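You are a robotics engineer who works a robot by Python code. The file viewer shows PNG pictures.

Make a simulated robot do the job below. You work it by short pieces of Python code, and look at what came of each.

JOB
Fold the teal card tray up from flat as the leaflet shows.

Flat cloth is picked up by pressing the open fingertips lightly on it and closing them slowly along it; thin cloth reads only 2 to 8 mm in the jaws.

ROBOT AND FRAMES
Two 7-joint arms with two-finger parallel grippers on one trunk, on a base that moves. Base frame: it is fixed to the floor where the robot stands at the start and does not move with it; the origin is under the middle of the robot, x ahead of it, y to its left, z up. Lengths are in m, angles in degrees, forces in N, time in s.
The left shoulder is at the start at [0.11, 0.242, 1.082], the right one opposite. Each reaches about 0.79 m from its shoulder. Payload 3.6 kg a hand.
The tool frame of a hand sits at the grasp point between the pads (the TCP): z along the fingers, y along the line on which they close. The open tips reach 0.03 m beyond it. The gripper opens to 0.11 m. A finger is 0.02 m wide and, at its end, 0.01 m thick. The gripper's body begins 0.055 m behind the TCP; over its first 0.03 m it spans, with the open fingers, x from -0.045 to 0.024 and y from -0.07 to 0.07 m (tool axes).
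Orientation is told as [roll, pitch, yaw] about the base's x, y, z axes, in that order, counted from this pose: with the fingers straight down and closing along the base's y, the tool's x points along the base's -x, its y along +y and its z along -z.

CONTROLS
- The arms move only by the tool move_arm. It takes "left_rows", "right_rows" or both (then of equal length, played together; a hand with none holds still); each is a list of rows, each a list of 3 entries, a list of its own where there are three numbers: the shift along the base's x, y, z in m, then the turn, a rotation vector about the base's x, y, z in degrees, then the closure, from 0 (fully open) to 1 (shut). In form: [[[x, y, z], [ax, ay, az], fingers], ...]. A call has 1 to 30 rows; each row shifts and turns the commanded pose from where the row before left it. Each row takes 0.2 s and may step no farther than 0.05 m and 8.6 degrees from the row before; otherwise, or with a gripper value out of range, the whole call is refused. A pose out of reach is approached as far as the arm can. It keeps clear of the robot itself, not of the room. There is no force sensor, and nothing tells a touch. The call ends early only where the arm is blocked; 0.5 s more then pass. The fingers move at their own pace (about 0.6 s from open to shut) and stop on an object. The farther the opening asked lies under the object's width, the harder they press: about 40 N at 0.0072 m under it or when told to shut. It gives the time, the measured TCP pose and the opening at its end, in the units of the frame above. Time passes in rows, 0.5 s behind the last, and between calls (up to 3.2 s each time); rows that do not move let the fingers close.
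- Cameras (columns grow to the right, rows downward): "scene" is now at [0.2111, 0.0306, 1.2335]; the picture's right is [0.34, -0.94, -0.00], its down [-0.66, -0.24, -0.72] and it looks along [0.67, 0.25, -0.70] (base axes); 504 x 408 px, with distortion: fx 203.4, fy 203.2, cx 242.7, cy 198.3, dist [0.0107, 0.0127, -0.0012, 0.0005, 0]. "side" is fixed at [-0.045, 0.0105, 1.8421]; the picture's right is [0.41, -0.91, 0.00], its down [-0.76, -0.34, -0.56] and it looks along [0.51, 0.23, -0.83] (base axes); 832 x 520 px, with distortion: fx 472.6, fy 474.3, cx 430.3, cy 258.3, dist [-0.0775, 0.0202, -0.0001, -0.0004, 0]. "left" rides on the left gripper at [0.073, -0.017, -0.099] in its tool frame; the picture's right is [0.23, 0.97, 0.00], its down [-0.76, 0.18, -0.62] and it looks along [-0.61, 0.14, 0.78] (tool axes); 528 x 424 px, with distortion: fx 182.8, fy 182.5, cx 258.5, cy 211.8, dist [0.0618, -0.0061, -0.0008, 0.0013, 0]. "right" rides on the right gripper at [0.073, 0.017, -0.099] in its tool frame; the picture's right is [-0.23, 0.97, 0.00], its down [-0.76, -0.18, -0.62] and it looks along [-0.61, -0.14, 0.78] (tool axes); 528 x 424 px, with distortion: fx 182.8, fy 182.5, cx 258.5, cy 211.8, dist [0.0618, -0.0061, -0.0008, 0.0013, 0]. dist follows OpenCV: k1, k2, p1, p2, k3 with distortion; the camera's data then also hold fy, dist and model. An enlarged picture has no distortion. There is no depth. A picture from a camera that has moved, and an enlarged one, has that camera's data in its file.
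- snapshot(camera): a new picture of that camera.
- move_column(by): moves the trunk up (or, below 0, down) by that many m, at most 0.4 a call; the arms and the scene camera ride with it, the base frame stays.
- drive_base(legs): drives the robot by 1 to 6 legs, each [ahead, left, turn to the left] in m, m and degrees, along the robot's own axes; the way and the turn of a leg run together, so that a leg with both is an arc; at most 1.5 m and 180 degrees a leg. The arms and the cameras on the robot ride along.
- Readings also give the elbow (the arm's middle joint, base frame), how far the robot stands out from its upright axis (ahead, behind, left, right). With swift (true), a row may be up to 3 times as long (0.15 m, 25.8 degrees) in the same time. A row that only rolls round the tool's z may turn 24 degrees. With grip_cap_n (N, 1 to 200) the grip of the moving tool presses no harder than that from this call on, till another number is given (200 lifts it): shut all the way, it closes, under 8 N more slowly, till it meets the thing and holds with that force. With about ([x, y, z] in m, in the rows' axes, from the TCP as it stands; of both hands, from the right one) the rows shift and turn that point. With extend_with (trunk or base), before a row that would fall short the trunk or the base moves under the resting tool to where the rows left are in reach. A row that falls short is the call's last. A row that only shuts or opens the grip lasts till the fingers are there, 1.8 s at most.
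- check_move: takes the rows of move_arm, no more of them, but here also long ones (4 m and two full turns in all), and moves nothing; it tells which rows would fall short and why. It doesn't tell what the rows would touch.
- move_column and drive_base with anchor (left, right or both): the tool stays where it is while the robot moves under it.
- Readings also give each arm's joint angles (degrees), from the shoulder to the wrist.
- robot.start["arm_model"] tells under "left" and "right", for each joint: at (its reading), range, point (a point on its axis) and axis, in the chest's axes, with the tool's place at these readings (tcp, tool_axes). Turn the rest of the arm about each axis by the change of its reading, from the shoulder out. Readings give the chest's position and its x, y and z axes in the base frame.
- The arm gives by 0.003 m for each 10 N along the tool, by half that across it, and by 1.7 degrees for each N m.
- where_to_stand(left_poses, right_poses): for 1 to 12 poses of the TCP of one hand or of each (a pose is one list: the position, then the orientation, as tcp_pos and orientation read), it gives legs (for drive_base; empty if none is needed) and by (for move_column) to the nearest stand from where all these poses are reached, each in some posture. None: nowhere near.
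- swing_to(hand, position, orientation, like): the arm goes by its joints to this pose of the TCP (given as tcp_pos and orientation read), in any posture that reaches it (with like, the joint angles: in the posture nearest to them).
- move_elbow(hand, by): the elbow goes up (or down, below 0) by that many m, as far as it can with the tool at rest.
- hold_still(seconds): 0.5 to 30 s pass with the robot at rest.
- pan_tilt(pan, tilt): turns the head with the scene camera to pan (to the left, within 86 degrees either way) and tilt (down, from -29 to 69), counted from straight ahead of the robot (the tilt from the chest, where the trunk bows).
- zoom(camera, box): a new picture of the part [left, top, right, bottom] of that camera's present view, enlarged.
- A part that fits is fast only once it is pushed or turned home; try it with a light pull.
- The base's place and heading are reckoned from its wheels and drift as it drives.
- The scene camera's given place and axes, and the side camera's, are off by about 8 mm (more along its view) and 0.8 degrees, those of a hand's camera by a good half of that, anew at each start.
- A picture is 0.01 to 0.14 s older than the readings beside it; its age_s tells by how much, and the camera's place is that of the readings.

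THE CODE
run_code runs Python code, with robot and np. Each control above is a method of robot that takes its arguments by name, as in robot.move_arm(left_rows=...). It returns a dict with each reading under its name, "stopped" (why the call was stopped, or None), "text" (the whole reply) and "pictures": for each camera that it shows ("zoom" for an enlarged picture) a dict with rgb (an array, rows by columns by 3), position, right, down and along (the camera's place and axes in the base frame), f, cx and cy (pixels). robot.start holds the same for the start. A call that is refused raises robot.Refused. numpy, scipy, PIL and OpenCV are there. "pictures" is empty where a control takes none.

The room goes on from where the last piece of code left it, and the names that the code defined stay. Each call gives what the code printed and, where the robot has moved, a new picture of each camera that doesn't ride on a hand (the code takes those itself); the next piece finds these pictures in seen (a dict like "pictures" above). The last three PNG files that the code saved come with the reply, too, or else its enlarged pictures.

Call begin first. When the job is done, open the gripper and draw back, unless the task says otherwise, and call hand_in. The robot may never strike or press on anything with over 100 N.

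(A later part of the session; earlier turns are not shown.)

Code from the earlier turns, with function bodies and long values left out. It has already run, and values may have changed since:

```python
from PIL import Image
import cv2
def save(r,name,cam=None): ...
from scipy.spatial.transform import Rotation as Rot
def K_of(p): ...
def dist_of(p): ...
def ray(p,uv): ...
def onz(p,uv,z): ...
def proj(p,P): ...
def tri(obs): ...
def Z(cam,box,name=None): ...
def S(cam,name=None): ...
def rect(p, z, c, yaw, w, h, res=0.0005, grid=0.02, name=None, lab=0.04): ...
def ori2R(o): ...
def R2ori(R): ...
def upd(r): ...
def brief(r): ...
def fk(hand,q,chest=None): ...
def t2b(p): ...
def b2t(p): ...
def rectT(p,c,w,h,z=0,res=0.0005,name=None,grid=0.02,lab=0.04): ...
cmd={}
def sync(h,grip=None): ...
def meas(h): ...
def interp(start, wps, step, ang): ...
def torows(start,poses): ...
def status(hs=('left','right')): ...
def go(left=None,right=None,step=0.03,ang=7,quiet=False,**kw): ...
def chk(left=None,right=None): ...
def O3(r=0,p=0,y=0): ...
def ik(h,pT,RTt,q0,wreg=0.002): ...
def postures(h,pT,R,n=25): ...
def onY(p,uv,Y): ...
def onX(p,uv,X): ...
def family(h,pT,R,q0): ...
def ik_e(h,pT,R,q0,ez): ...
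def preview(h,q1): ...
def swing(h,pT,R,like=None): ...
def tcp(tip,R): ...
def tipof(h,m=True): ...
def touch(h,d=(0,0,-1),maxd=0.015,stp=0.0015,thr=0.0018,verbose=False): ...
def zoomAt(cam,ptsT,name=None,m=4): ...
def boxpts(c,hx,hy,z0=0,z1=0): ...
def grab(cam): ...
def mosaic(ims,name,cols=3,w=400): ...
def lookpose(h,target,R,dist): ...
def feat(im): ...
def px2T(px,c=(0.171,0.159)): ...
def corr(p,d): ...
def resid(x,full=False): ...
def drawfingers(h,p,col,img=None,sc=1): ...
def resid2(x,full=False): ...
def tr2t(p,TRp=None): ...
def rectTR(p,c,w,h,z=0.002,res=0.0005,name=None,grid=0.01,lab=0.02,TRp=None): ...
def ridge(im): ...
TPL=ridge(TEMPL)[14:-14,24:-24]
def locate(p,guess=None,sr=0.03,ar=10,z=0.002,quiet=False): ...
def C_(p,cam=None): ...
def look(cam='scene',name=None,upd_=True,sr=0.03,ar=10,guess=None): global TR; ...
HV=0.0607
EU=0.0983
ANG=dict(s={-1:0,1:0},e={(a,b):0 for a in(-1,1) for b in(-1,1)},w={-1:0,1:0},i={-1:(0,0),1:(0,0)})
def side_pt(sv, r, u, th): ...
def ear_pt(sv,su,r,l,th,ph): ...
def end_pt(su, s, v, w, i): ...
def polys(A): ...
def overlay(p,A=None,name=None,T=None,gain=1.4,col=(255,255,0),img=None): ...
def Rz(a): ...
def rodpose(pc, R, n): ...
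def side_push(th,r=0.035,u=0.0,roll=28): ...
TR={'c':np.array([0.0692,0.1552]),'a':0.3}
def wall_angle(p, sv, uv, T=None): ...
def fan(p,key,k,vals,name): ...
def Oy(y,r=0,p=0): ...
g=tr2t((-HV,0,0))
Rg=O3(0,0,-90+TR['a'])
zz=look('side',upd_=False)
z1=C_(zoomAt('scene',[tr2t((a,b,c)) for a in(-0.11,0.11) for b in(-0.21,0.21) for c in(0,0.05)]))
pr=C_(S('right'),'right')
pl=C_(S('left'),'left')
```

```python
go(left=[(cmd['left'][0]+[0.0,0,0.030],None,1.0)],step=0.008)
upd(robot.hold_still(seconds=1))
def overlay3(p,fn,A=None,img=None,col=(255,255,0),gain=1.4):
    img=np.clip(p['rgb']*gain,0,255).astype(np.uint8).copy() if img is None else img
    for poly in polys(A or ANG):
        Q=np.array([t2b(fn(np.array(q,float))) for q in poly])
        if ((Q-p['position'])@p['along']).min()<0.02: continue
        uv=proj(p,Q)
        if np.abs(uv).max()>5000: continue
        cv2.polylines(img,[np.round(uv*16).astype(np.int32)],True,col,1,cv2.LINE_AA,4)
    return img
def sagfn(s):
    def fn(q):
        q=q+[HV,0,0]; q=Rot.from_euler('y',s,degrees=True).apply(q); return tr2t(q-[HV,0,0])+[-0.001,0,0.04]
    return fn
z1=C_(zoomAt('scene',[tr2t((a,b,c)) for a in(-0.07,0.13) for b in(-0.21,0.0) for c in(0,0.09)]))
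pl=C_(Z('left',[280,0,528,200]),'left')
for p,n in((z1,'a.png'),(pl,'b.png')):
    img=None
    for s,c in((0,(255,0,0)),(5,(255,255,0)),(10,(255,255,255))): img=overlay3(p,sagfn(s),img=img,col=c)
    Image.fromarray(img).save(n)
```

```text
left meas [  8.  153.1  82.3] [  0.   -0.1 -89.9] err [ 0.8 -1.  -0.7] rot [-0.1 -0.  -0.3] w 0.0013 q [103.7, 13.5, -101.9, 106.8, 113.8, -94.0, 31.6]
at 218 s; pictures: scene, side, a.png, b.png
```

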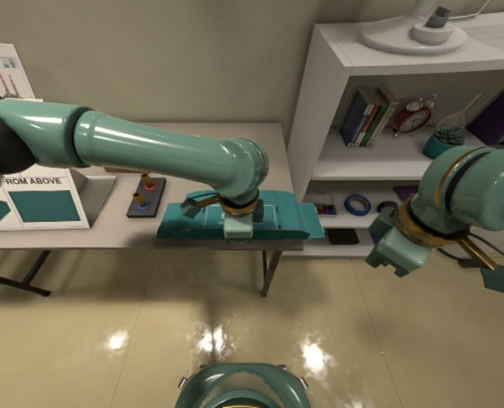

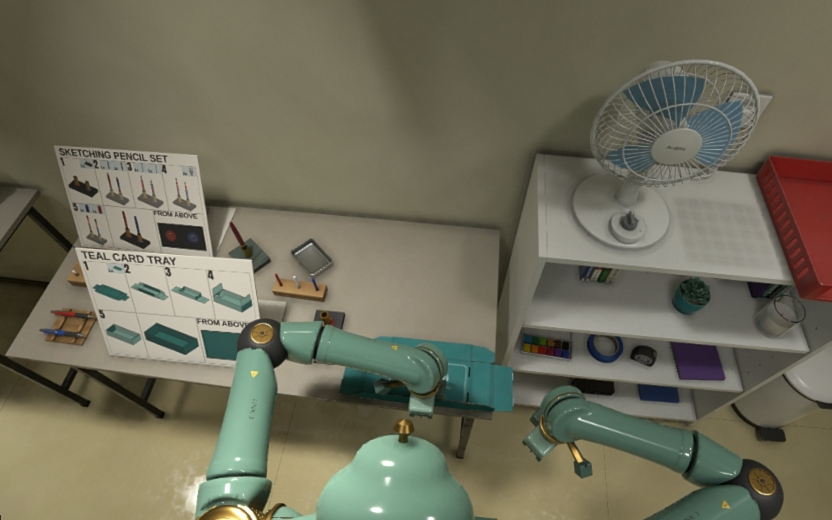

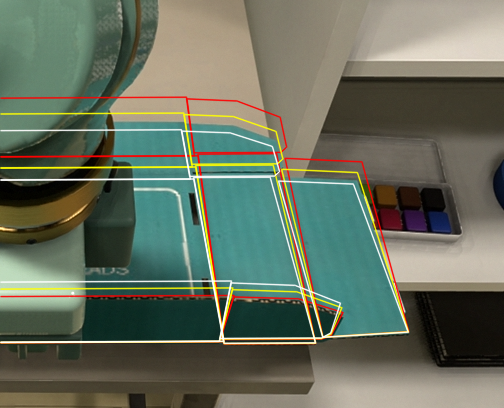

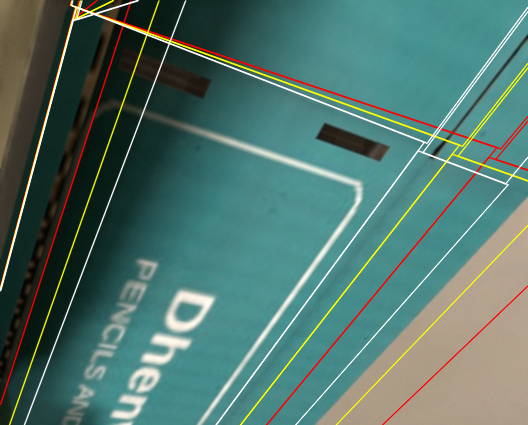

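```python
def carry_wps(h,c_from,c_to,dang,n,dz=0):
    # turn the hand's pose about the vertical through c_from by dang while c moves to c_to
    p,R,g=cmd[h]; c0=np.array([*c_from,0.]);c1=np.array([*c_to,0.]); out=[]
    for i in range(1,n+1):
        s=i/n; Q=Rz(dang*s); out.append((c0+(c1-c0)*s+Q@(p-c0)+[0,0,dz*s],Q@R,g))
    return out
w=carry_wps('left',(0.0685,0.1546),(0.071,0.150),-180.4,12)
chk(left=w)
```

```text
every row is in reach
at 218 s; pictures: scene, side
```

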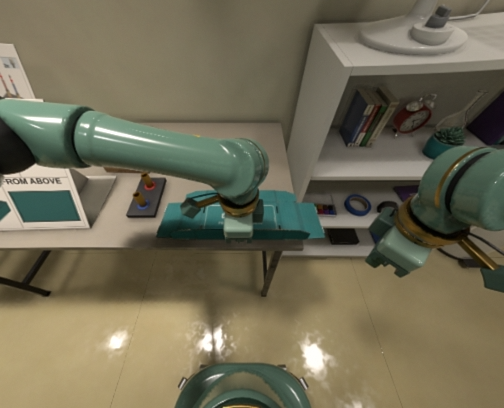

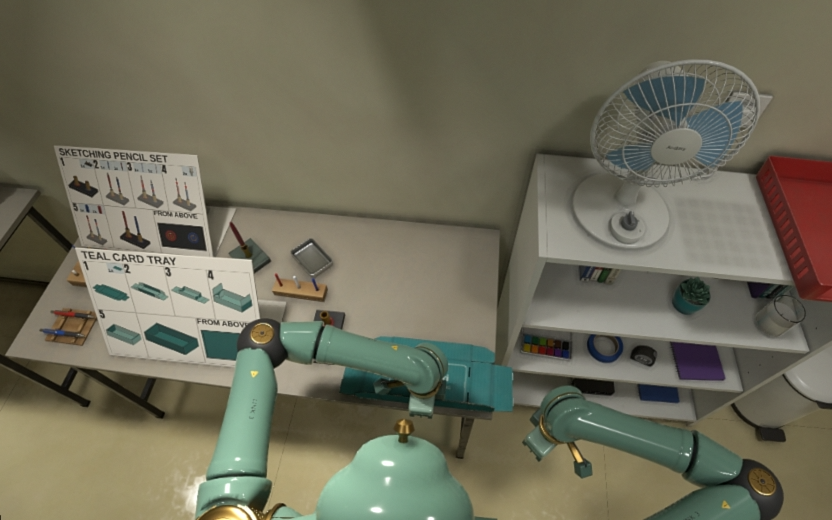

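```python
ok=go(left=w,ang=5)
upd(robot.hold_still(seconds=1))
S('scene','a.png')
if ok:
    go(left=[(cmd['left'][0]+[0.0,0,-0.0395],None,1.0)],step=0.006)
    go(left=[(None,None,0.8,3)])
    go(left=[(cmd['left'][0]+[0.0,0,0.06],None,0.8)],step=0.015)
    go(left=[((0.08,0.2,0.13),O3(0,0,-180),0.4),((0.06,0.25,0.15),O3(0,0,-90),0),((0.08,0.28,0.15),O3(0,0,0),0)],ang=8)
```

```text
left meas [132.4 149.9  82.3] [ 0.3 -0.1 89.9] err [ 0.1 -0.1 -0.7] rot [ 0.1  0.3 -0.1] w 0.0013 q [86.0, 6.0, -75.3, 74.8, 109.7, -119.8, -164.6]
left meas [133.1 150.8  43.4] [ 0.2  0.  89.9] err [ 0.8  0.8 -0.1] rot [ 0.   0.2 -0.1] w 0.0013 q [81.6, 5.5, -75.3, 72.4, 103.0, -115.7, -168.9]
left meas [133.7 151.2  43.2] [ 0.4 -0.2 90. ] err [ 1.4  1.2 -0.3] rot [0.2 0.4 0. ] w 0.0218 q [81.6, 5.5, -75.2, 72.1, 103.2, -115.7, -169.2]
left meas [132.1 151.6 102.9] [ 0.3  0.  90. ] err [-0.2  1.6 -0.6] rot [-0.   0.3 -0. ] w 0.0218 q [88.4, 6.5, -75.0, 75.8, 113.3, -122.1, -162.6]
left meas [ 80.4 280.6 150.5] [0.  0.2 0.1] err [0.4 0.6 0.5] rot [-0.   0.2  0.1] w 0.1095 q [128.8, 28.3, -121.2, 105.6, 129.3, -79.1, 90.1]
at 241 s; pictures: scene, side, a.png
```

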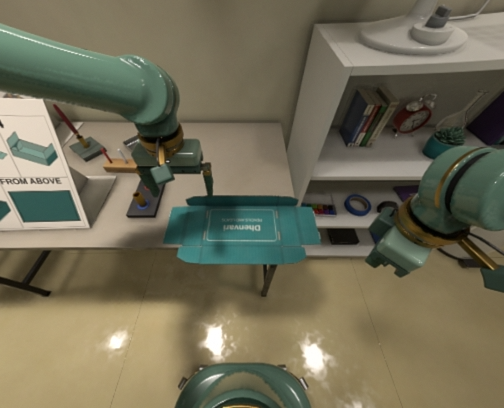

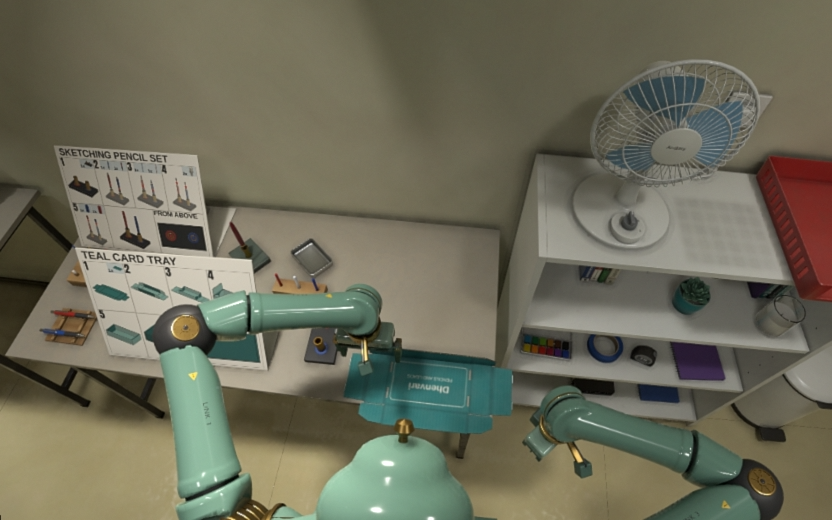

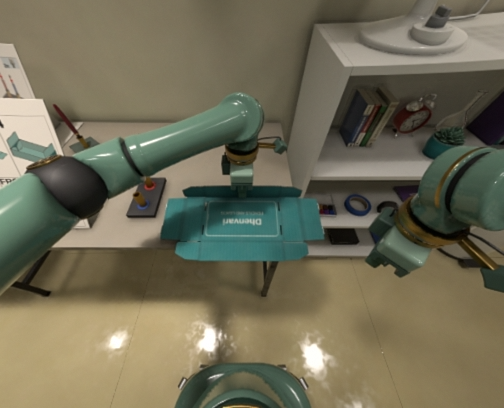

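```python
TPL=np.ascontiguousarray(TPL[::-1,::-1])
ANG['s']={-1:0,1:90}
upd(robot.hold_still(seconds=1))
zz=look('scene',guess={'c':np.array([0.071,0.15]),'a':0}); fan(zz,'s',1,(80,90,100),'a.png')
Rh=O3(0,20,TR['a'])
tp=tr2t((-0.017,0,0))
go(left=[(tcp((tp[0],tp[1],0.09),Rh),Rh,0),(tcp((tp[0],tp[1],0.011),Rh),Rh,0)],step=0.02)
touch('left',stp=0.001)
go(left=[(cmd['left'][0]+[0,0,-0.0035],None,0)])
zz=look('scene'); overlay(zz,name='b.png')
p0,Rp=side_push(0,u=-0.01)
pre=[((-0.085,0.0,0.06),O3(0,-5,25),1),((-0.075,0.10,0.01),O3(12,-20,10),1),(p0+[-0.018,0,-0.012],Rp,1),(p0+[0,0,-0.01],Rp,1)]
arc=[(side_push(t,u=-0.01)[0],Rp,1) for t in range(0,136,15)]
chk(right=pre+arc)
```

```text
tray [ 71.6 150.4] -0.1 score 1.1
left meas [ 62.8 150.6  39.2] [-0.  19.9 -0.3] err [-2.   0.2  0. ] rot [-0.  -0.1 -0.2] w 0.1095 q [104.0, 3.6, -113.9, 72.4, 142.7, -90.6, 87.7]
touch left tip [ 52.3 150.1   6. ] press mm 1.8
left meas [ 62.6 150.1  34. ] [-0.1 19.9 -0.2] err [-2.3 -0.3  5.3] rot [-0.1 -0.1 -0.1] w 0.1095 q [103.0, 3.1, -113.9, 71.3, 142.2, -90.4, 87.1]
tray [ 71.5 150.5] -0.0 score 1.1
every row is in reach
at 249 s; pictures: scene, side, a.png, b.png
```

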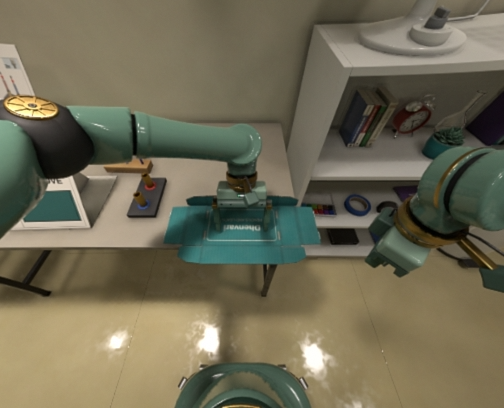

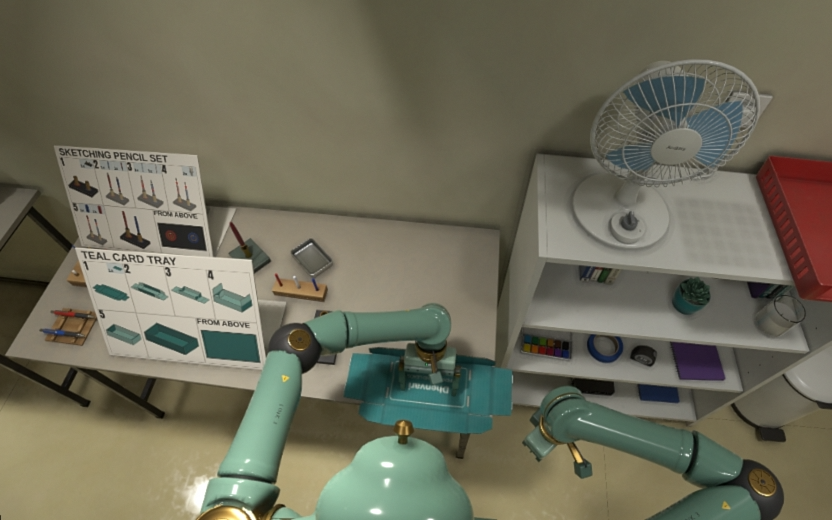

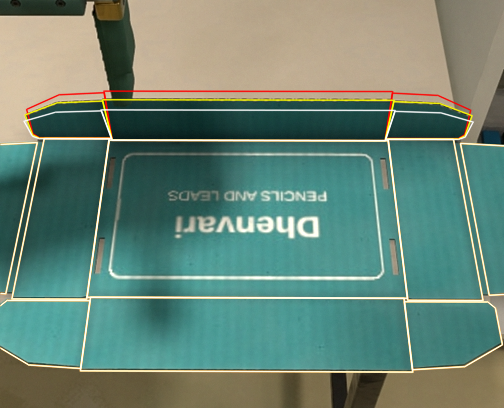

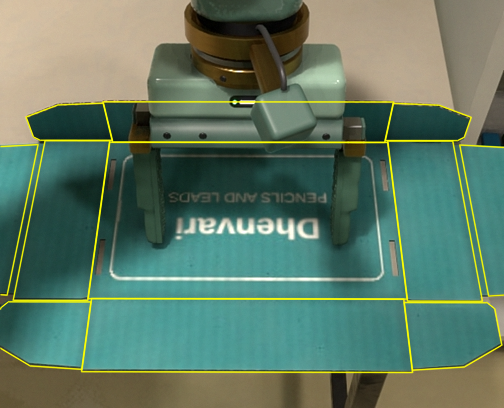

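```python
ok=go(right=pre,step=0.02,ang=5)
if ok:
    go(right=[(side_push(t,u=-0.01)[0],Rp,1) for t in list(range(0,126,5))+[126]],step=0.005)
    upd(robot.hold_still(seconds=1));status()
    zz=look('scene'); fan(zz,'s',-1,(110,120,130),'a.png')
    go(right=[(side_push(t,u=-0.01)[0],Rp,1) for t in range(115,44,-10)]+[(side_push(45,u=-0.01)[0]+[-0.015,0,0],Rp,1)],step=0.01)
    upd(robot.hold_still(seconds=2))
    zz=look('scene'); fan(zz,'s',-1,(80,85,90),'b.png')
```

```text
right meas [-55.  135.8  -5. ] [ 27.8 -45.2   0.1] err [-1.   1.5  0.5] rot [-0.1 -0.2 -0. ] w 0.0 q [66.2, 30.8, -110.6, 131.4, 13.2, -87.8, 133.3]
right meas [  0.6 135.7  47.7] [ 27.9 -45.1   0.1] err [-1.3  1.4  2.7] rot [-0.1 -0.1  0. ] w 0.0 q [76.2, 32.7, -104.1, 132.4, 26.1, -83.1, 127.9]
left meas [ 64.8 149.4  34.5] [ 0.  19.9 -0.1] err [ 0.  -1.   5.8] rot [-0.  -0.1  0. ] w 0.1095 q [103.1, 3.1, -113.9, 71.3, 142.0, -90.3, 87.2]
right meas [  0.6 135.6  47.7] [ 27.9 -45.1   0.1] err [-1.2  1.4  2.7] rot [-0.1 -0.1  0. ] w 0.0 q [76.2, 32.7, -104.1, 132.4, 26.1, -83.2, 127.9]
tray [ 72.7 150. ] 0.1 score 0.73
right meas [-54.9 134.6  38.1] [ 27.9 -45.2   0.1] err [-0.   1.1  0.3] rot [-0.1 -0.2  0. ] w 0.0 q [69.1, 31.2, -107.0, 138.3, 21.9, -94.6, 133.0]
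tray [ 73.5 150. ] -0.0 score 0.98
at 264 s; pictures: scene, side, a.png, b.png
```

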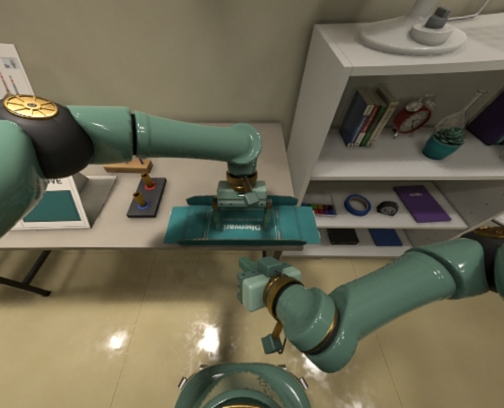

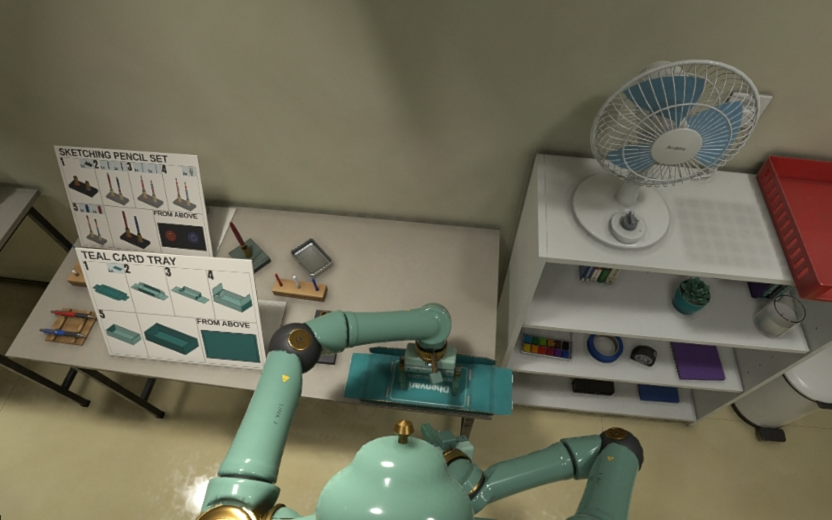

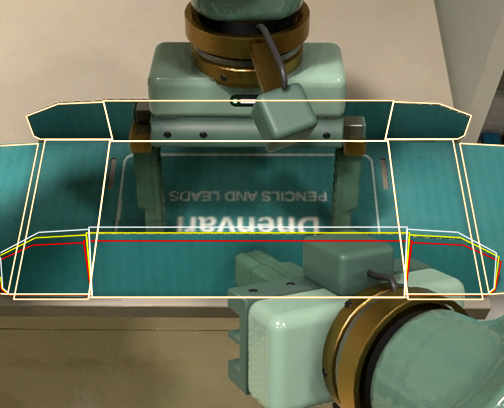

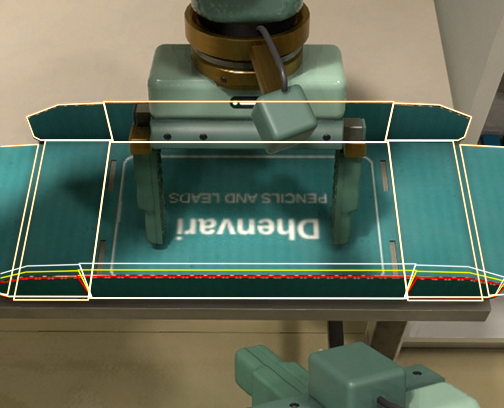

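```python
go(right=[(side_push(t,u=-0.01)[0],Rp,1) for t in list(range(60,126,10))+[125,127,129]],step=0.008)
upd(robot.hold_still(seconds=1));status()
go(right=[(side_push(t,u=-0.01)[0],Rp,1) for t in range(115,44,-10)]+[(side_push(45,u=-0.01)[0]+[-0.015,0,0],Rp,1)],step=0.01)
upd(robot.hold_still(seconds=2))
zz=look('scene'); fan(zz,'s',-1,(80,85,90),'b.png')
```

```text
right meas [  5.8 135.2  45.1] [ 27.9 -45.3   0.1] err [0.5 1.5 1.2] rot [-0.1 -0.3  0. ] w 0.0 q [76.0, 33.0, -103.7, 131.5, 25.5, -81.4, 126.7]
left meas [ 64.8 149.4  34.5] [ 0.  19.9 -0.1] err [ 0.  -1.   5.8] rot [-0.  -0.1  0. ] w 0.1095 q [103.1, 3.1, -113.9, 71.3, 142.0, -90.3, 87.2]
right meas [  5.9 135.2  45.1] [ 27.9 -45.3   0.1] err [0.6 1.4 1.2] rot [-0.1 -0.3  0. ] w 0.0 q [76.0, 33.0, -103.7, 131.5, 25.5, -81.4, 126.7]
right meas [-55.9 134.8  39. ] [ 27.9 -45.1   0.1] err [-1.8  1.   1.2] rot [-0.1 -0.1  0. ] w 0.0 q [68.5, 31.2, -106.2, 138.2, 22.1, -94.7, 132.3]
tray [ 72.8 150. ] -0.1 score 0.83
at 272 s; pictures: scene, side, b.png
```

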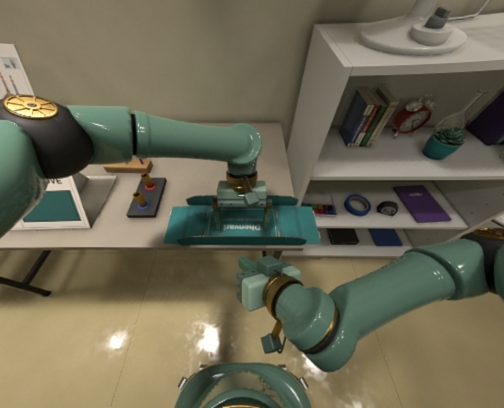

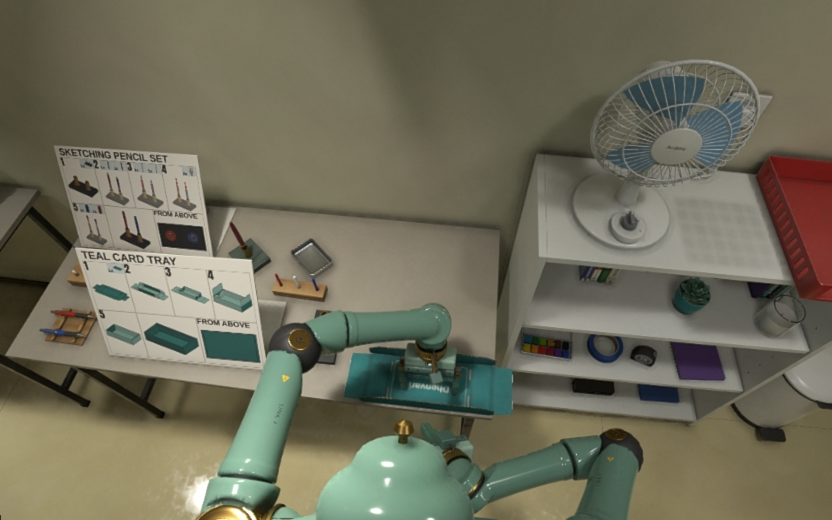

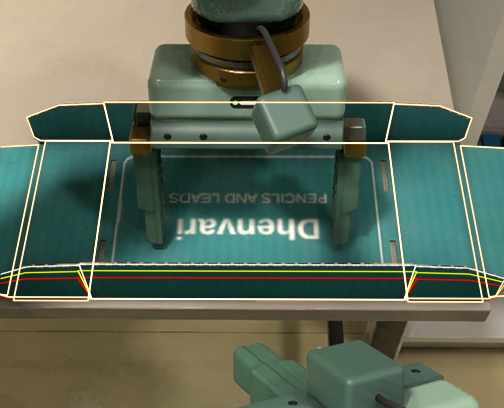

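```python
ANG['s']={-1:90,1:90}
a=C_(Z('scene',[300,15,380,100]),'scene');b=C_(Z('side',[510,230,590,280]),'side')
mosaic([a['rgb'],b['rgb']],'a.png',cols=2,w=504); print(a['rgb'].shape,b['rgb'].shape)
def boxsamp(x0,x1,y0,y1,z0,z1,d=0.008):
    xs,ys,zs=[np.linspace(a,b,max(2,int(np.ceil((b-a)/d))+1)) for a,b in((x0,x1),(y0,y1),(z0,z1))]
    G=np.array(np.meshgrid(xs,ys,zs,indexing='ij')).reshape(3,-1).T
    on=np.isclose(G[:,0],x0)|np.isclose(G[:,0],x1)|np.isclose(G[:,1],y0)|np.isclose(G[:,1],y1)|np.isclose(G[:,2],z0)|np.isclose(G[:,2],z1)
    return G[on]
def handpts(h,g,fingers=False):
    w=0.055*(1-g); s=-1 if h=='left' else 1
    P=[boxsamp(-0.024,0.024,-0.07,0.07,-0.115,-0.055),boxsamp(-0.048,-0.024,-0.025,0.025,-0.105,-0.06),boxsamp(-0.015,0.015,-w-0.022,w+0.022,-0.075,-0.05),
       boxsamp(0.055,0.105,s*0.017-0.022,s*0.017+0.022,-0.135,-0.085)]
    th=np.linspace(0,2*np.pi,32)
    P+=[np.stack([0.048*np.cos(th),0.048*np.sin(th),np.full(32,z)],1) for z in np.arange(-0.24,-0.114,0.01)]
    if fingers:
        for q in(-1,1):
            P+=[boxsamp(-0.01,0.01,*sorted((q*w,q*(w+0.01))),0.005,0.03,0.004),boxsamp(-0.01,0.01,*sorted((q*w,q*(w+0.016))),-0.055,0.005,0.004)]
    return np.vstack(P)
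OBST={'shelf':((0.24,-0.9,-0.8),(0.56,-0.043,0.33)),'holder':((0.09,0.39,0),(0.24,0.485,0.015)),'posts':((0.10,0.41,0),(0.20,0.45,0.085)),'leaflet':((0.05,0.55,0),(0.25,1.0,0.28)),'table':((0.004,-0.003,-0.03),(0.56,1.2,0.0))}
from scipy.spatial import cKDTree
def clear(h,wps,other=True,fingers=True,show=True):
    res={}
    o='left' if h=='right' else 'right'
    T=cKDTree(cmd[o][0]+handpts(o,cmd[o][2],True)@cmd[o][1].T)
    for p,R,g in interp(cmd[h],wps,0.02,10):
        Q=p+handpts(h,g,fingers)@R.T
        for k,(lo,hi) in OBST.items():
            d=np.linalg.norm(np.maximum(np.maximum(np.array(lo)-Q,Q-np.array(hi)),0),axis=1).min(); res[k]=min(res.get(k,9),d)
        res['other']=min(res.get('other',9),T.query(Q)[0].min())
    if show: print(h,'clear mm',{k:round(v*1000) for k,v in res.items()})
    return res
```

```text
(408, 504, 3) (518, 832, 3)
at 272 s; pictures: a.png
```

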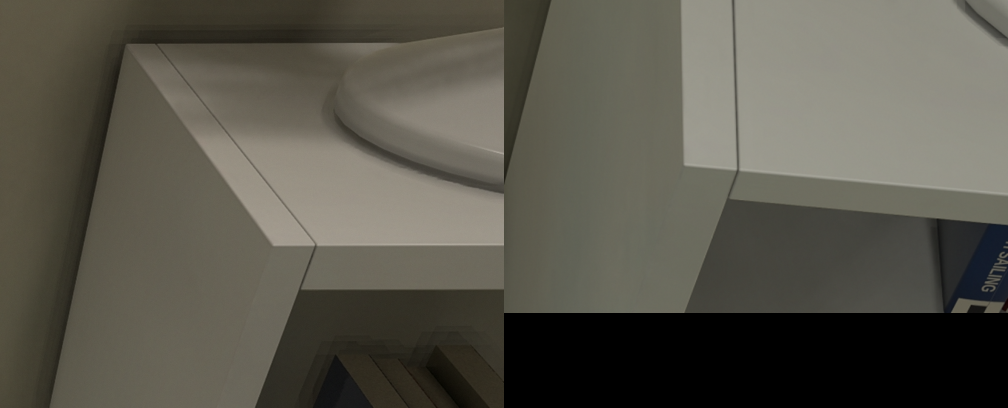

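```python
X,res=tri([(a,(273,246)),(b,((684-504)*832/504,166*832/504))]);print(b2t(X),res)
go(right=[((-0.085,0.10,0.04),O3(12,-20,10),1),((-0.085,0.0,0.07),O3(0,-5,25),1),((-0.05,-0.06,0.12),O3(0,0,45),1)],quiet=True)
def holdpose(h,u,z,tilt=15,v=0.0):
    s=1 if h=='left' else -1
    R=Rz(TR['a'])@Rot.from_euler('x',-s*tilt,degrees=True).as_matrix()@O3(0,0,-90*s)
    return tcp(tr2t((v,u,z)),R),R
ph,Rh=holdpose('left',0.035,0.011); print(Rh[:,2])
w=[(cmd['left'][0]+[0,0,0.065],None,0),(holdpose('left',0.035,0.085)[0],Rh,0.4),(ph,Rh,0.4)]
clear('left',w);chk(left=w)
go(left=w,step=0.02)
touch('left',stp=0.001)
go(left=[(cmd['left'][0]+[0,0,-0.002],None,0.4)])
zz=look('scene'); overlay(zz,name='b.png')
def ear_push(h,sv,su,ph,l=0.038,z=0.008,gap=0.0):
    f=np.radians(ph); n=np.array([-sv,0,0.]); e=np.array([0,su,0.])
    d=np.cos(f)*e+np.sin(f)*n; push=-np.sin(f)*e+np.cos(f)*n
    yaw=np.degrees(np.arctan2(push[1],push[0]))
    if h=='right': yaw=np.clip(yaw%360 if yaw<-90 else yaw,55,112)
    else: yaw=np.clip(yaw-360 if yaw>90 else yaw,-112,-55)
    R=O3(0,0,yaw)
    sup=0.01*abs(R[:,0]@push)+0.01*abs(R[:,1]@push)
    c=np.array([sv*HV,su*EU,z])+l*d-(sup+0.001+gap)*push
    R=Rz(TR['a'])@R
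    return tcp(tr2t(c),R),R,1
def ear_wps(h,sv,su,end=125):
    p,R,g=ear_push(h,sv,su,0,gap=0.012)
    return [(p+[0,0,0.07],R,1),(p,R,1)],[ear_push(h,sv,su,t) for t in list(range(0,int(end),10))+[end]]
for sv in(-1,1):
    pre,arc=ear_wps('right',sv,-1); clear('right',pre+arc); chk(right=pre+arc)
```

```text
[ 0.2537 -0.054   0.3067] [np.float64(0.0002190915049875642), np.float64(0.0002190915049875422)]
[-0.0005 -0.2588 -0.9659]
left clear mm {'shelf': 167, 'holder': 109, 'posts': 96, 'leaflet': 221, 'table': 8, 'other': 123}
every row is in reach
left meas [ 71.8 194.3  38.9] [  0.  -14.8 -90.3] err [-1.1  1.6 -1.1] rot [ 0.2 -0.  -0.2] w 0.0655 q [87.9, 27.1, -90.5, 100.3, 102.4, -83.7, 6.5]
touch left tip [ 72.1 184.3   4.9] press mm 2.5
left meas [ 72.  191.9  33.8] [  0.1 -14.8 -90.2] err [-0.9 -0.8  3.8] rot [ 0.2 -0.1 -0.1] w 0.0656 q [87.1, 26.8, -90.5, 99.3, 101.7, -83.2, 5.7]
tray [ 72.6 150.2] -0.0 score 0.64
right clear mm {'shelf': 134, 'holder': 287, 'posts': 297, 'leaflet': 433, 'table': 8, 'other': 45}
every row is in reach
right clear mm {'shelf': 37, 'holder': 279, 'posts': 290, 'leaflet': 426, 'table': 8, 'other': 38}
every row is in reach
at 284 s; pictures: scene, side, b.png
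```

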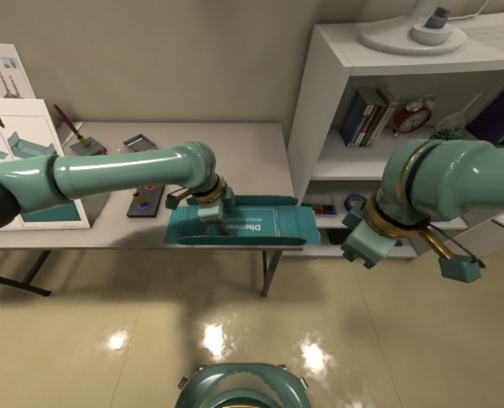

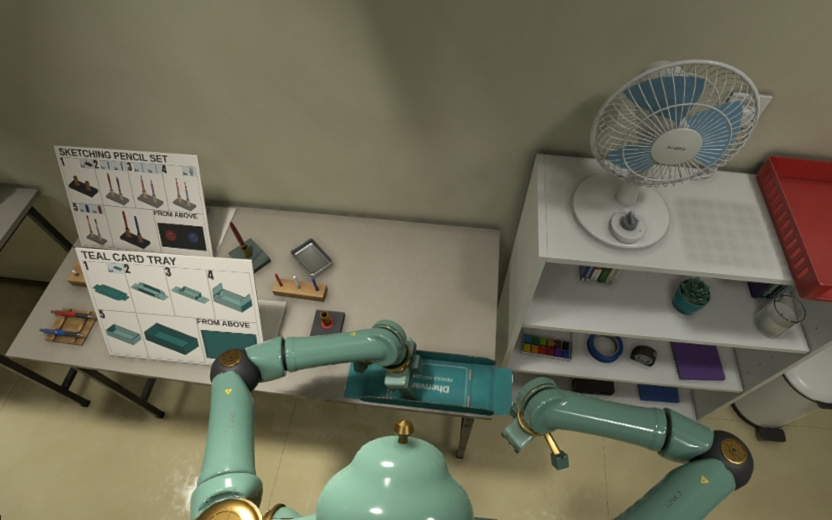

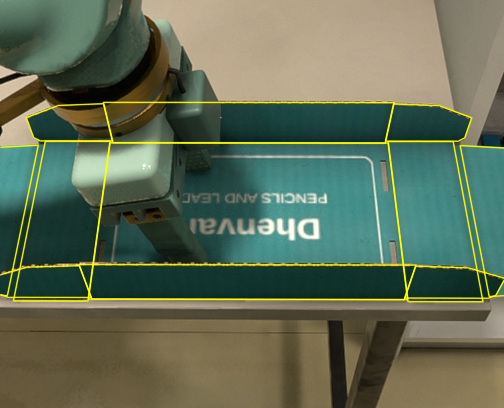

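```python
def endview(su,cam='scene'):
    return C_(zoomAt(cam,[tr2t((a,su*b,c)) for a in(-0.075,0.075) for b in(0.05,0.17) for c in(0,0.05)]))
pre,arc=ear_wps('right',-1,-1,115)
go(right=pre,step=0.02)
go(right=arc,step=0.005,ang=4)
upd(robot.hold_still(seconds=0.7))
ANG['e'][(-1,-1)]=115
overlay(endview(-1),name='a.png')
back=[ear_push('right',-1,-1,t) for t in range(105,50,-10)]
go(right=back+[(back[-1][0]+[0,0,0.07],None,1),((0.0,-0.06,0.13),O3(0,0,70),1)],step=0.01)
upd(robot.hold_still(seconds=1))
look('scene');fan(endview(-1),'e',(-1,-1),(70,80,90),'b.png')
```

```text
right meas [-15.3  15.8  37.9] [ 0.   0.1 54.9] err [-0.2  1.9 -0.1] rot [-0.1  0.1 -0.1] w 0.0 q [88.3, 39.6, -95.2, 123.8, 102.3, -101.6, 62.9]
right meas [50.2 58.8 39.2] [  0.    0.  111.9] err [-1.   1.2  1.2] rot [ 0.   0.  -0.1] w 0.0 q [85.2, 28.8, -87.4, 106.0, 105.9, -107.0, -0.4]
right meas [  0.1 -57.  129.5] [ 0.   0.  70.1] err [ 0.1  3.  -0.5] rot [0.  0.  0.1] w 0.0 q [98.8, 54.3, -87.7, 128.8, 121.2, -109.8, 40.3]
tray [ 75.5 151.5] 2.0 score 0.58
at 301 s; pictures: scene, side, a.png, b.png
```

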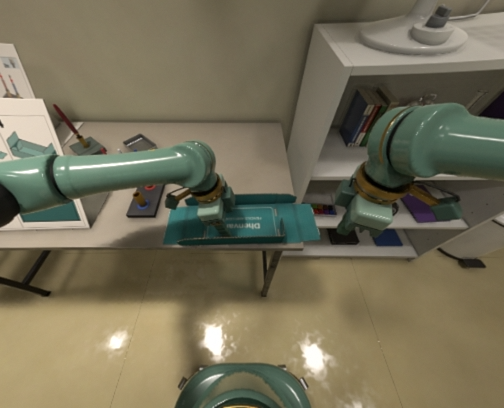

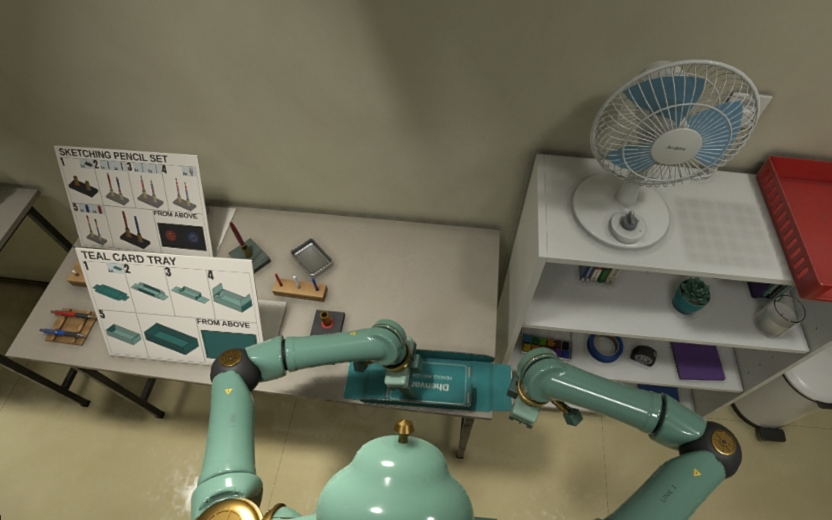

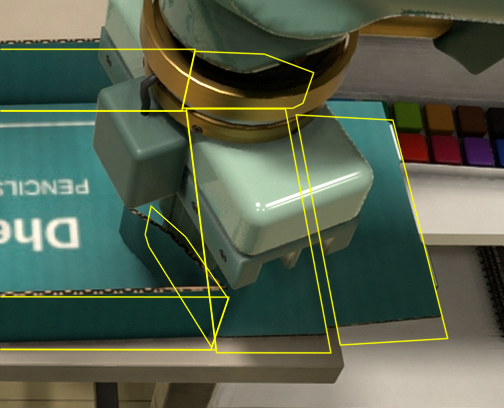

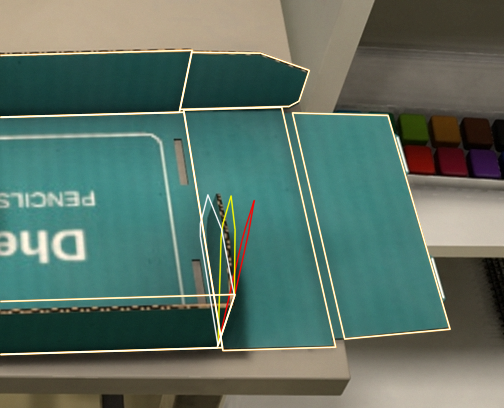

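```python
ANG['e'][(-1,-1)]=85;ANG['s'][-1]=84
Rl=Rz(TR['a'])@O3(0,-35,90)
tg=tr2t((-0.02,-0.1,0.02))
p=lookpose('right',tg,Rl,0.21);print(p)
w=[(p,Rl,0)];clear('right',w);chk(right=w)
go(right=w); upd(robot.hold_still(seconds=1.5))
z=C_(zoomAt('right',[tr2t((a,-b,c)) for a in(-0.075,0.075) for b in(0.09,0.12) for c in(0,0.05)]))
overlay(z,name='a.png',gain=1.8);Image.fromarray(np.clip(z['rgb']*1.8,0,255).astype(np.uint8)).save('b.png')
z=C_(zoomAt('right',[tr2t((a,-b,c)) for a in(-0.07,0.005) for b in(0.09,0.11) for c in(0,0.05)]))
Image.fromarray(np.clip(z['rgb']*1.8,0,255).astype(np.uint8)).save('c.png')
```

```text
[0.064  0.0042 0.1119]
right clear mm {'shelf': 97, 'holder': 367, 'posts': 378, 'leaflet': 518, 'table': 82, 'other': 132}
every row is in reach
right meas [ 62.8   6.3 111.4] [  0.3 -35.   91.7] err [-1.2  2.1 -0.5] rot [-0.   0.2 -0.1] w 0.11 q [76.4, 52.8, -68.3, 111.7, 118.5, -79.3, -17.5]
at 304 s; pictures: scene, side, a.png, b.png, c.png
```

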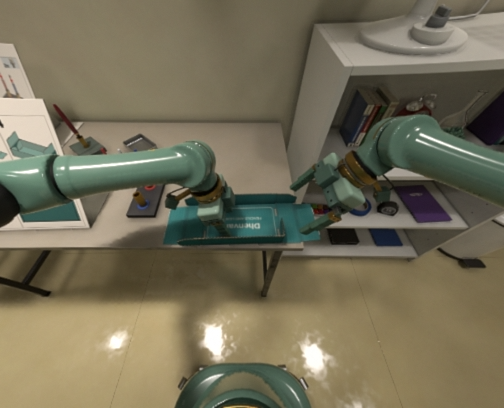

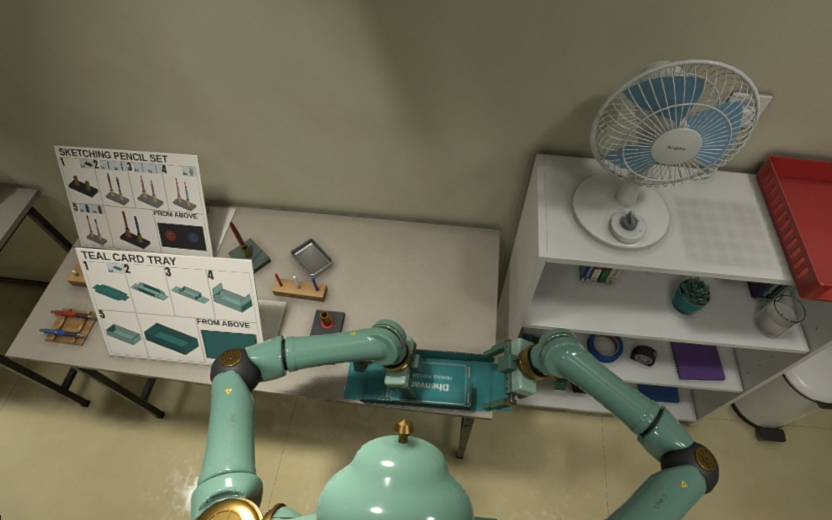

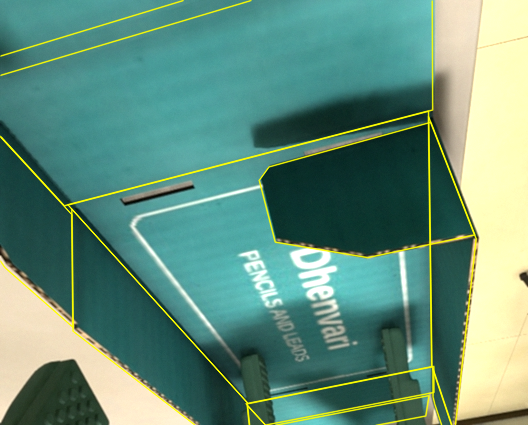

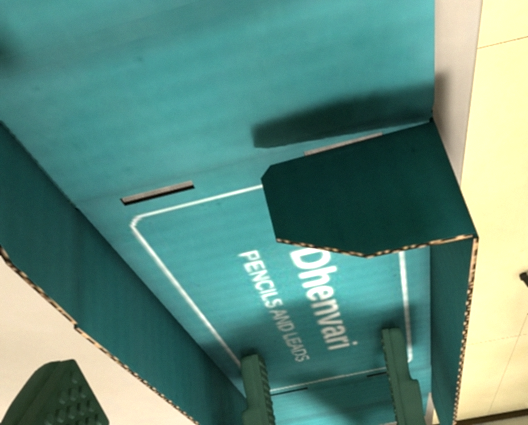

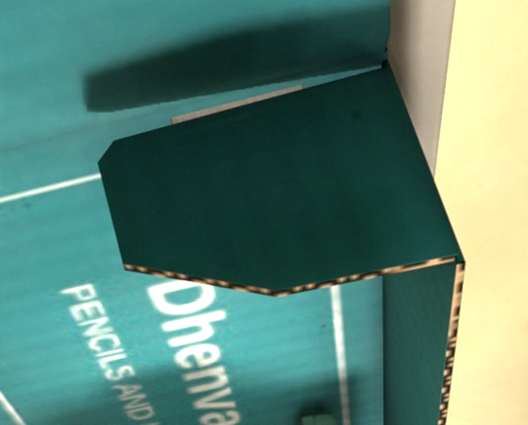

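```python
go(left=[(cmd['left'][0]+[0,0,-0.002],None,None)],quiet=True)
def do_ear(h,sv,su,end=115,names=('a.png','b.png'),park=None):
    pre,arc=ear_wps(h,sv,su,end)
    pre=[(np.r_[cmd[h][0][:2],max(cmd[h][0][2],0.11)],None,1)]+pre
    r=clear(h,pre+arc)
    if min(r['shelf'],r['other'],r['posts'],r['leaflet'])<0.012: print('too close');return
    if not go(**{h:pre},step=0.02,quiet=True): return
    go(**{h:arc},step=0.005,ang=4)
    upd(robot.hold_still(seconds=0.7))
    ANG['e'][(sv,su)]=end
    overlay(endview(su),name=names[0])
    back=[ear_push(h,sv,su,t) for t in range(end-10,55,-10)]
    s=1 if h=='left' else -1
    go(**{h:back+[(back[-1][0]+[0,0,0.07],None,1),(park or (0.0,0.15+s*0.21,0.13),O3(0,0,-s*70),1)]},step=0.01,quiet=True)
    upd(robot.hold_still(seconds=1))
    ANG['e'][(sv,su)]=85
    look('scene');fan(endview(su),'e',(sv,su),(70,80,90),names[1])
look('scene')
do_ear('right',1,-1)
```

```text
tray [ 75.3 151.6] 2.1 score 0.58
right clear mm {'shelf': 26, 'holder': 288, 'posts': 296, 'leaflet': 436, 'table': 8, 'other': 48}
right meas [98.2 63.  38. ] [-0.1  0.1 67.2] err [-2.1  2.8 -0. ] rot [-0.1 -0.1  0.1] w 0.0 q [90.2, 25.0, -91.2, 93.9, 107.6, -100.9, 34.3]
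tray [ 67.5 155.6] -3.0 score 0.49
at 324 s; pictures: scene, side, a.png, b.png
```

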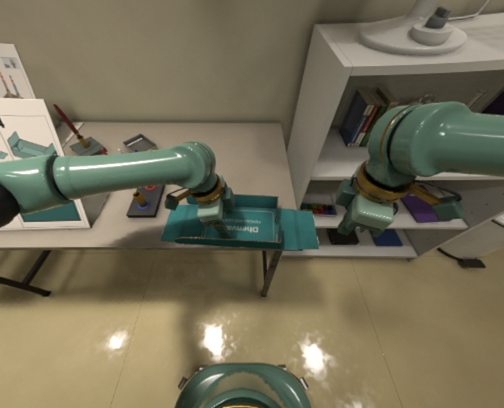

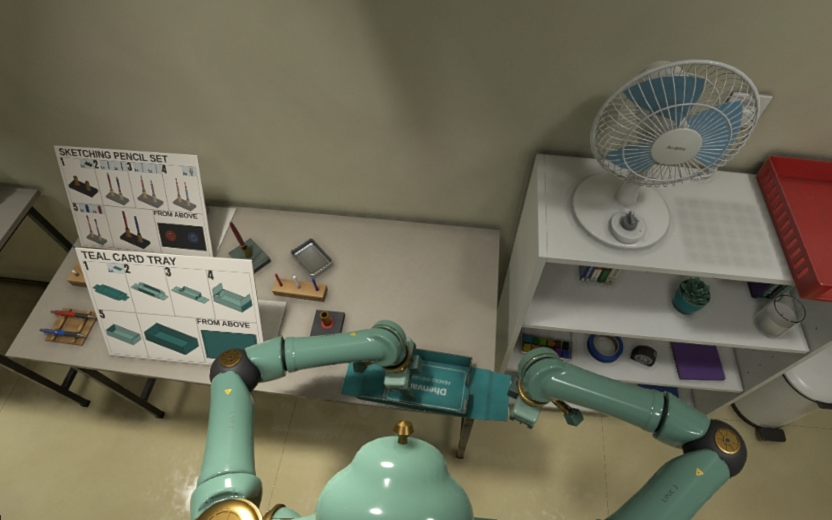

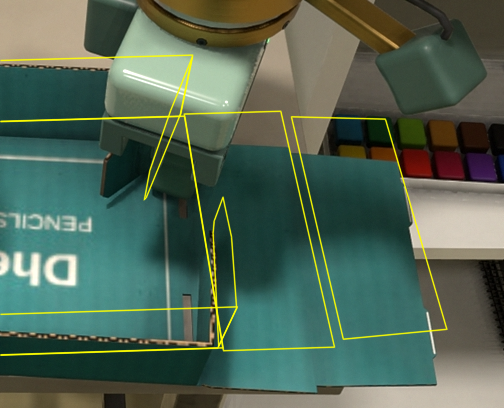

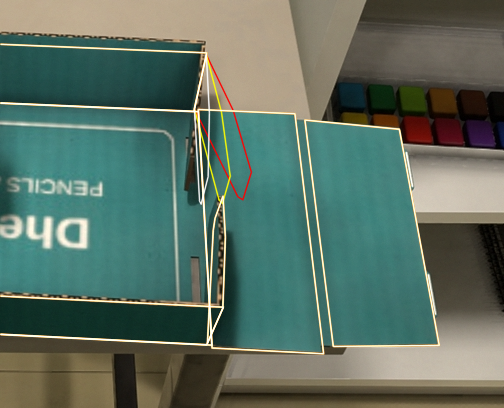

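```python
go(left=[(cmd['left'][0]+[0,0.01,0.075],None,None),((0.03,0.33,0.14),O3(0,0,-70),1)],step=0.02)
upd(robot.hold_still(seconds=1))
zz=look('scene')
ANG['s']={-1:84,1:84};ANG['e'][(1,-1)]=95
overlay(zz,name='a.png')
def pinch_wall(h,sv,u,yaw=None,zt=0.013,th=None,dx=0.0):
    s=1 if h=='left' else -1
    th=ANG['s'][sv] if th is None else th
    g=tr2t(side_pt(sv,0.025,u,th)); R=O3(0,0,(-90*s if yaw is None else yaw)+TR['a'])
    g[0]+=dx
    w=[((g[0],g[1],max(0.105,cmd[h][0][2]-0.03)),R,0.72),((g[0],g[1],zt+0.03),R,0.72)]
    r=clear(h,w)
    if min(r['shelf'],r['other'],r['posts'],r['leaflet'])<0.012: print('too close');return False
    if not go(**{h:w[:1]},quiet=True): return False
    go(**{h:w[1:]},step=0.015,quiet=True)
    go(**{h:[(None,None,0.85,2),(None,None,1.0,5)]},grip_cap_n=20); return True
pinch_wall('right',-1,-0.03,dx=0.001)
zz=look('scene');overlay(zz,name='b.png')
```

```text
left meas [ 30.4 331.  140.7] [  0.2   0.1 -69.9] err [0.4 1.  0.7] rot [ 0.2 -0.2  0.1] w 0.0157 q [109.6, 46.2, -98.1, 120.5, 122.1, -101.9, 35.2]
tray [ 67.6 155.6] -3.3 score 0.68
right clear mm {'shelf': 166, 'holder': 239, 'posts': 245, 'leaflet': 375, 'table': 13, 'other': 100}
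right meas [  2.5 130.9  45.1] [ 0.1 -0.1 86.5] err [-1.1  1.7  2.1] rot [ 0.1  0.1 -0.2] w 0.0014 q [91.3, 17.5, -95.8, 108.2, 106.5, -102.0, 37.7]
tray [ 75.6 154.6] -3.5 score 0.38
at 335 s; pictures: scene, side, a.png, b.png
```

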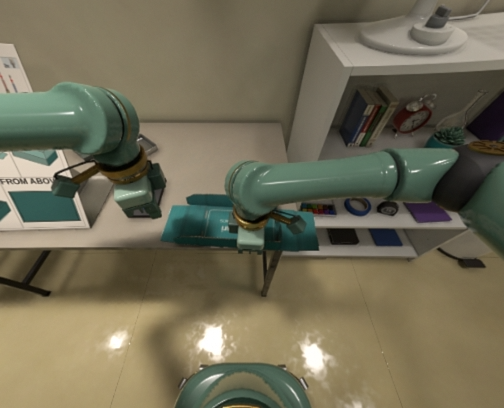

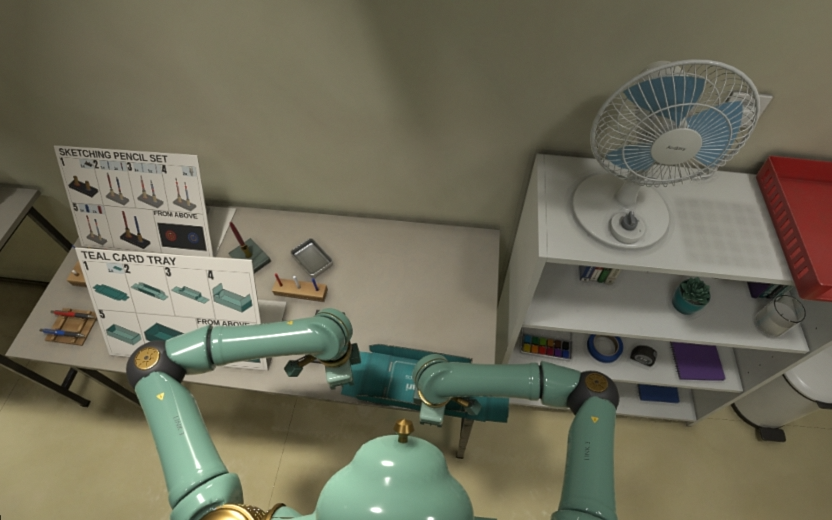

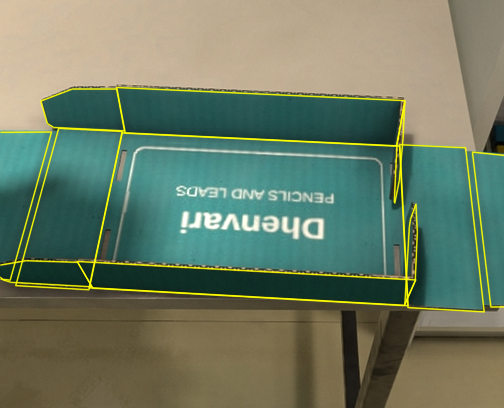

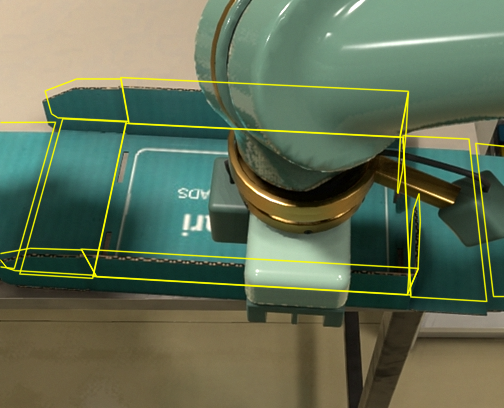

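```python
TR={'c':np.array([0.0665,0.1556]),'a':-3.3}
def carry(h,c_to,a_to,lift=0.004,n=None,ang=5,step=0.01):
    global TR
    dang=a_to-TR['a']; n=n or max(2,int(abs(dang)/15)+1)
    go(**{h:[(cmd[h][0]+[0,0,lift],None,None)]},step=0.008,quiet=True)
    w=carry_wps(h,TR['c'],c_to,dang,n)
    ok=go(**{h:w},ang=ang,step=step,quiet=True)
    if not ok: return False
    go(**{h:[(cmd[h][0]+[0,0,-lift],None,None)]},step=0.006)
    TR={'c':np.array(c_to,float),'a':a_to}; return True
carry('right',(0.088,0.145),0.0)
upd(robot.hold_still(seconds=1))
zz=look('scene',sr=0.004,ar=1.5);overlay(zz,name='a.png')
zz=look('side',sr=0.004,ar=1.5,upd_=False);overlay(zz,name='b.png')
```

```text
right meas [ 24.6 115.9  43.9] [ 0.1 -0.1 89.8] err [-2.1  0.8  0.9] rot [ 0.1  0.1 -0.2] w 0.0014 q [90.9, 19.7, -94.4, 105.3, 107.1, -102.2, 29.3]
tray [ 86.8 144.6] -0.0 score 0.39
tray [ 87.8 144.7] -0.0 score 0.43
at 338 s; pictures: scene, side, a.png, b.png
```

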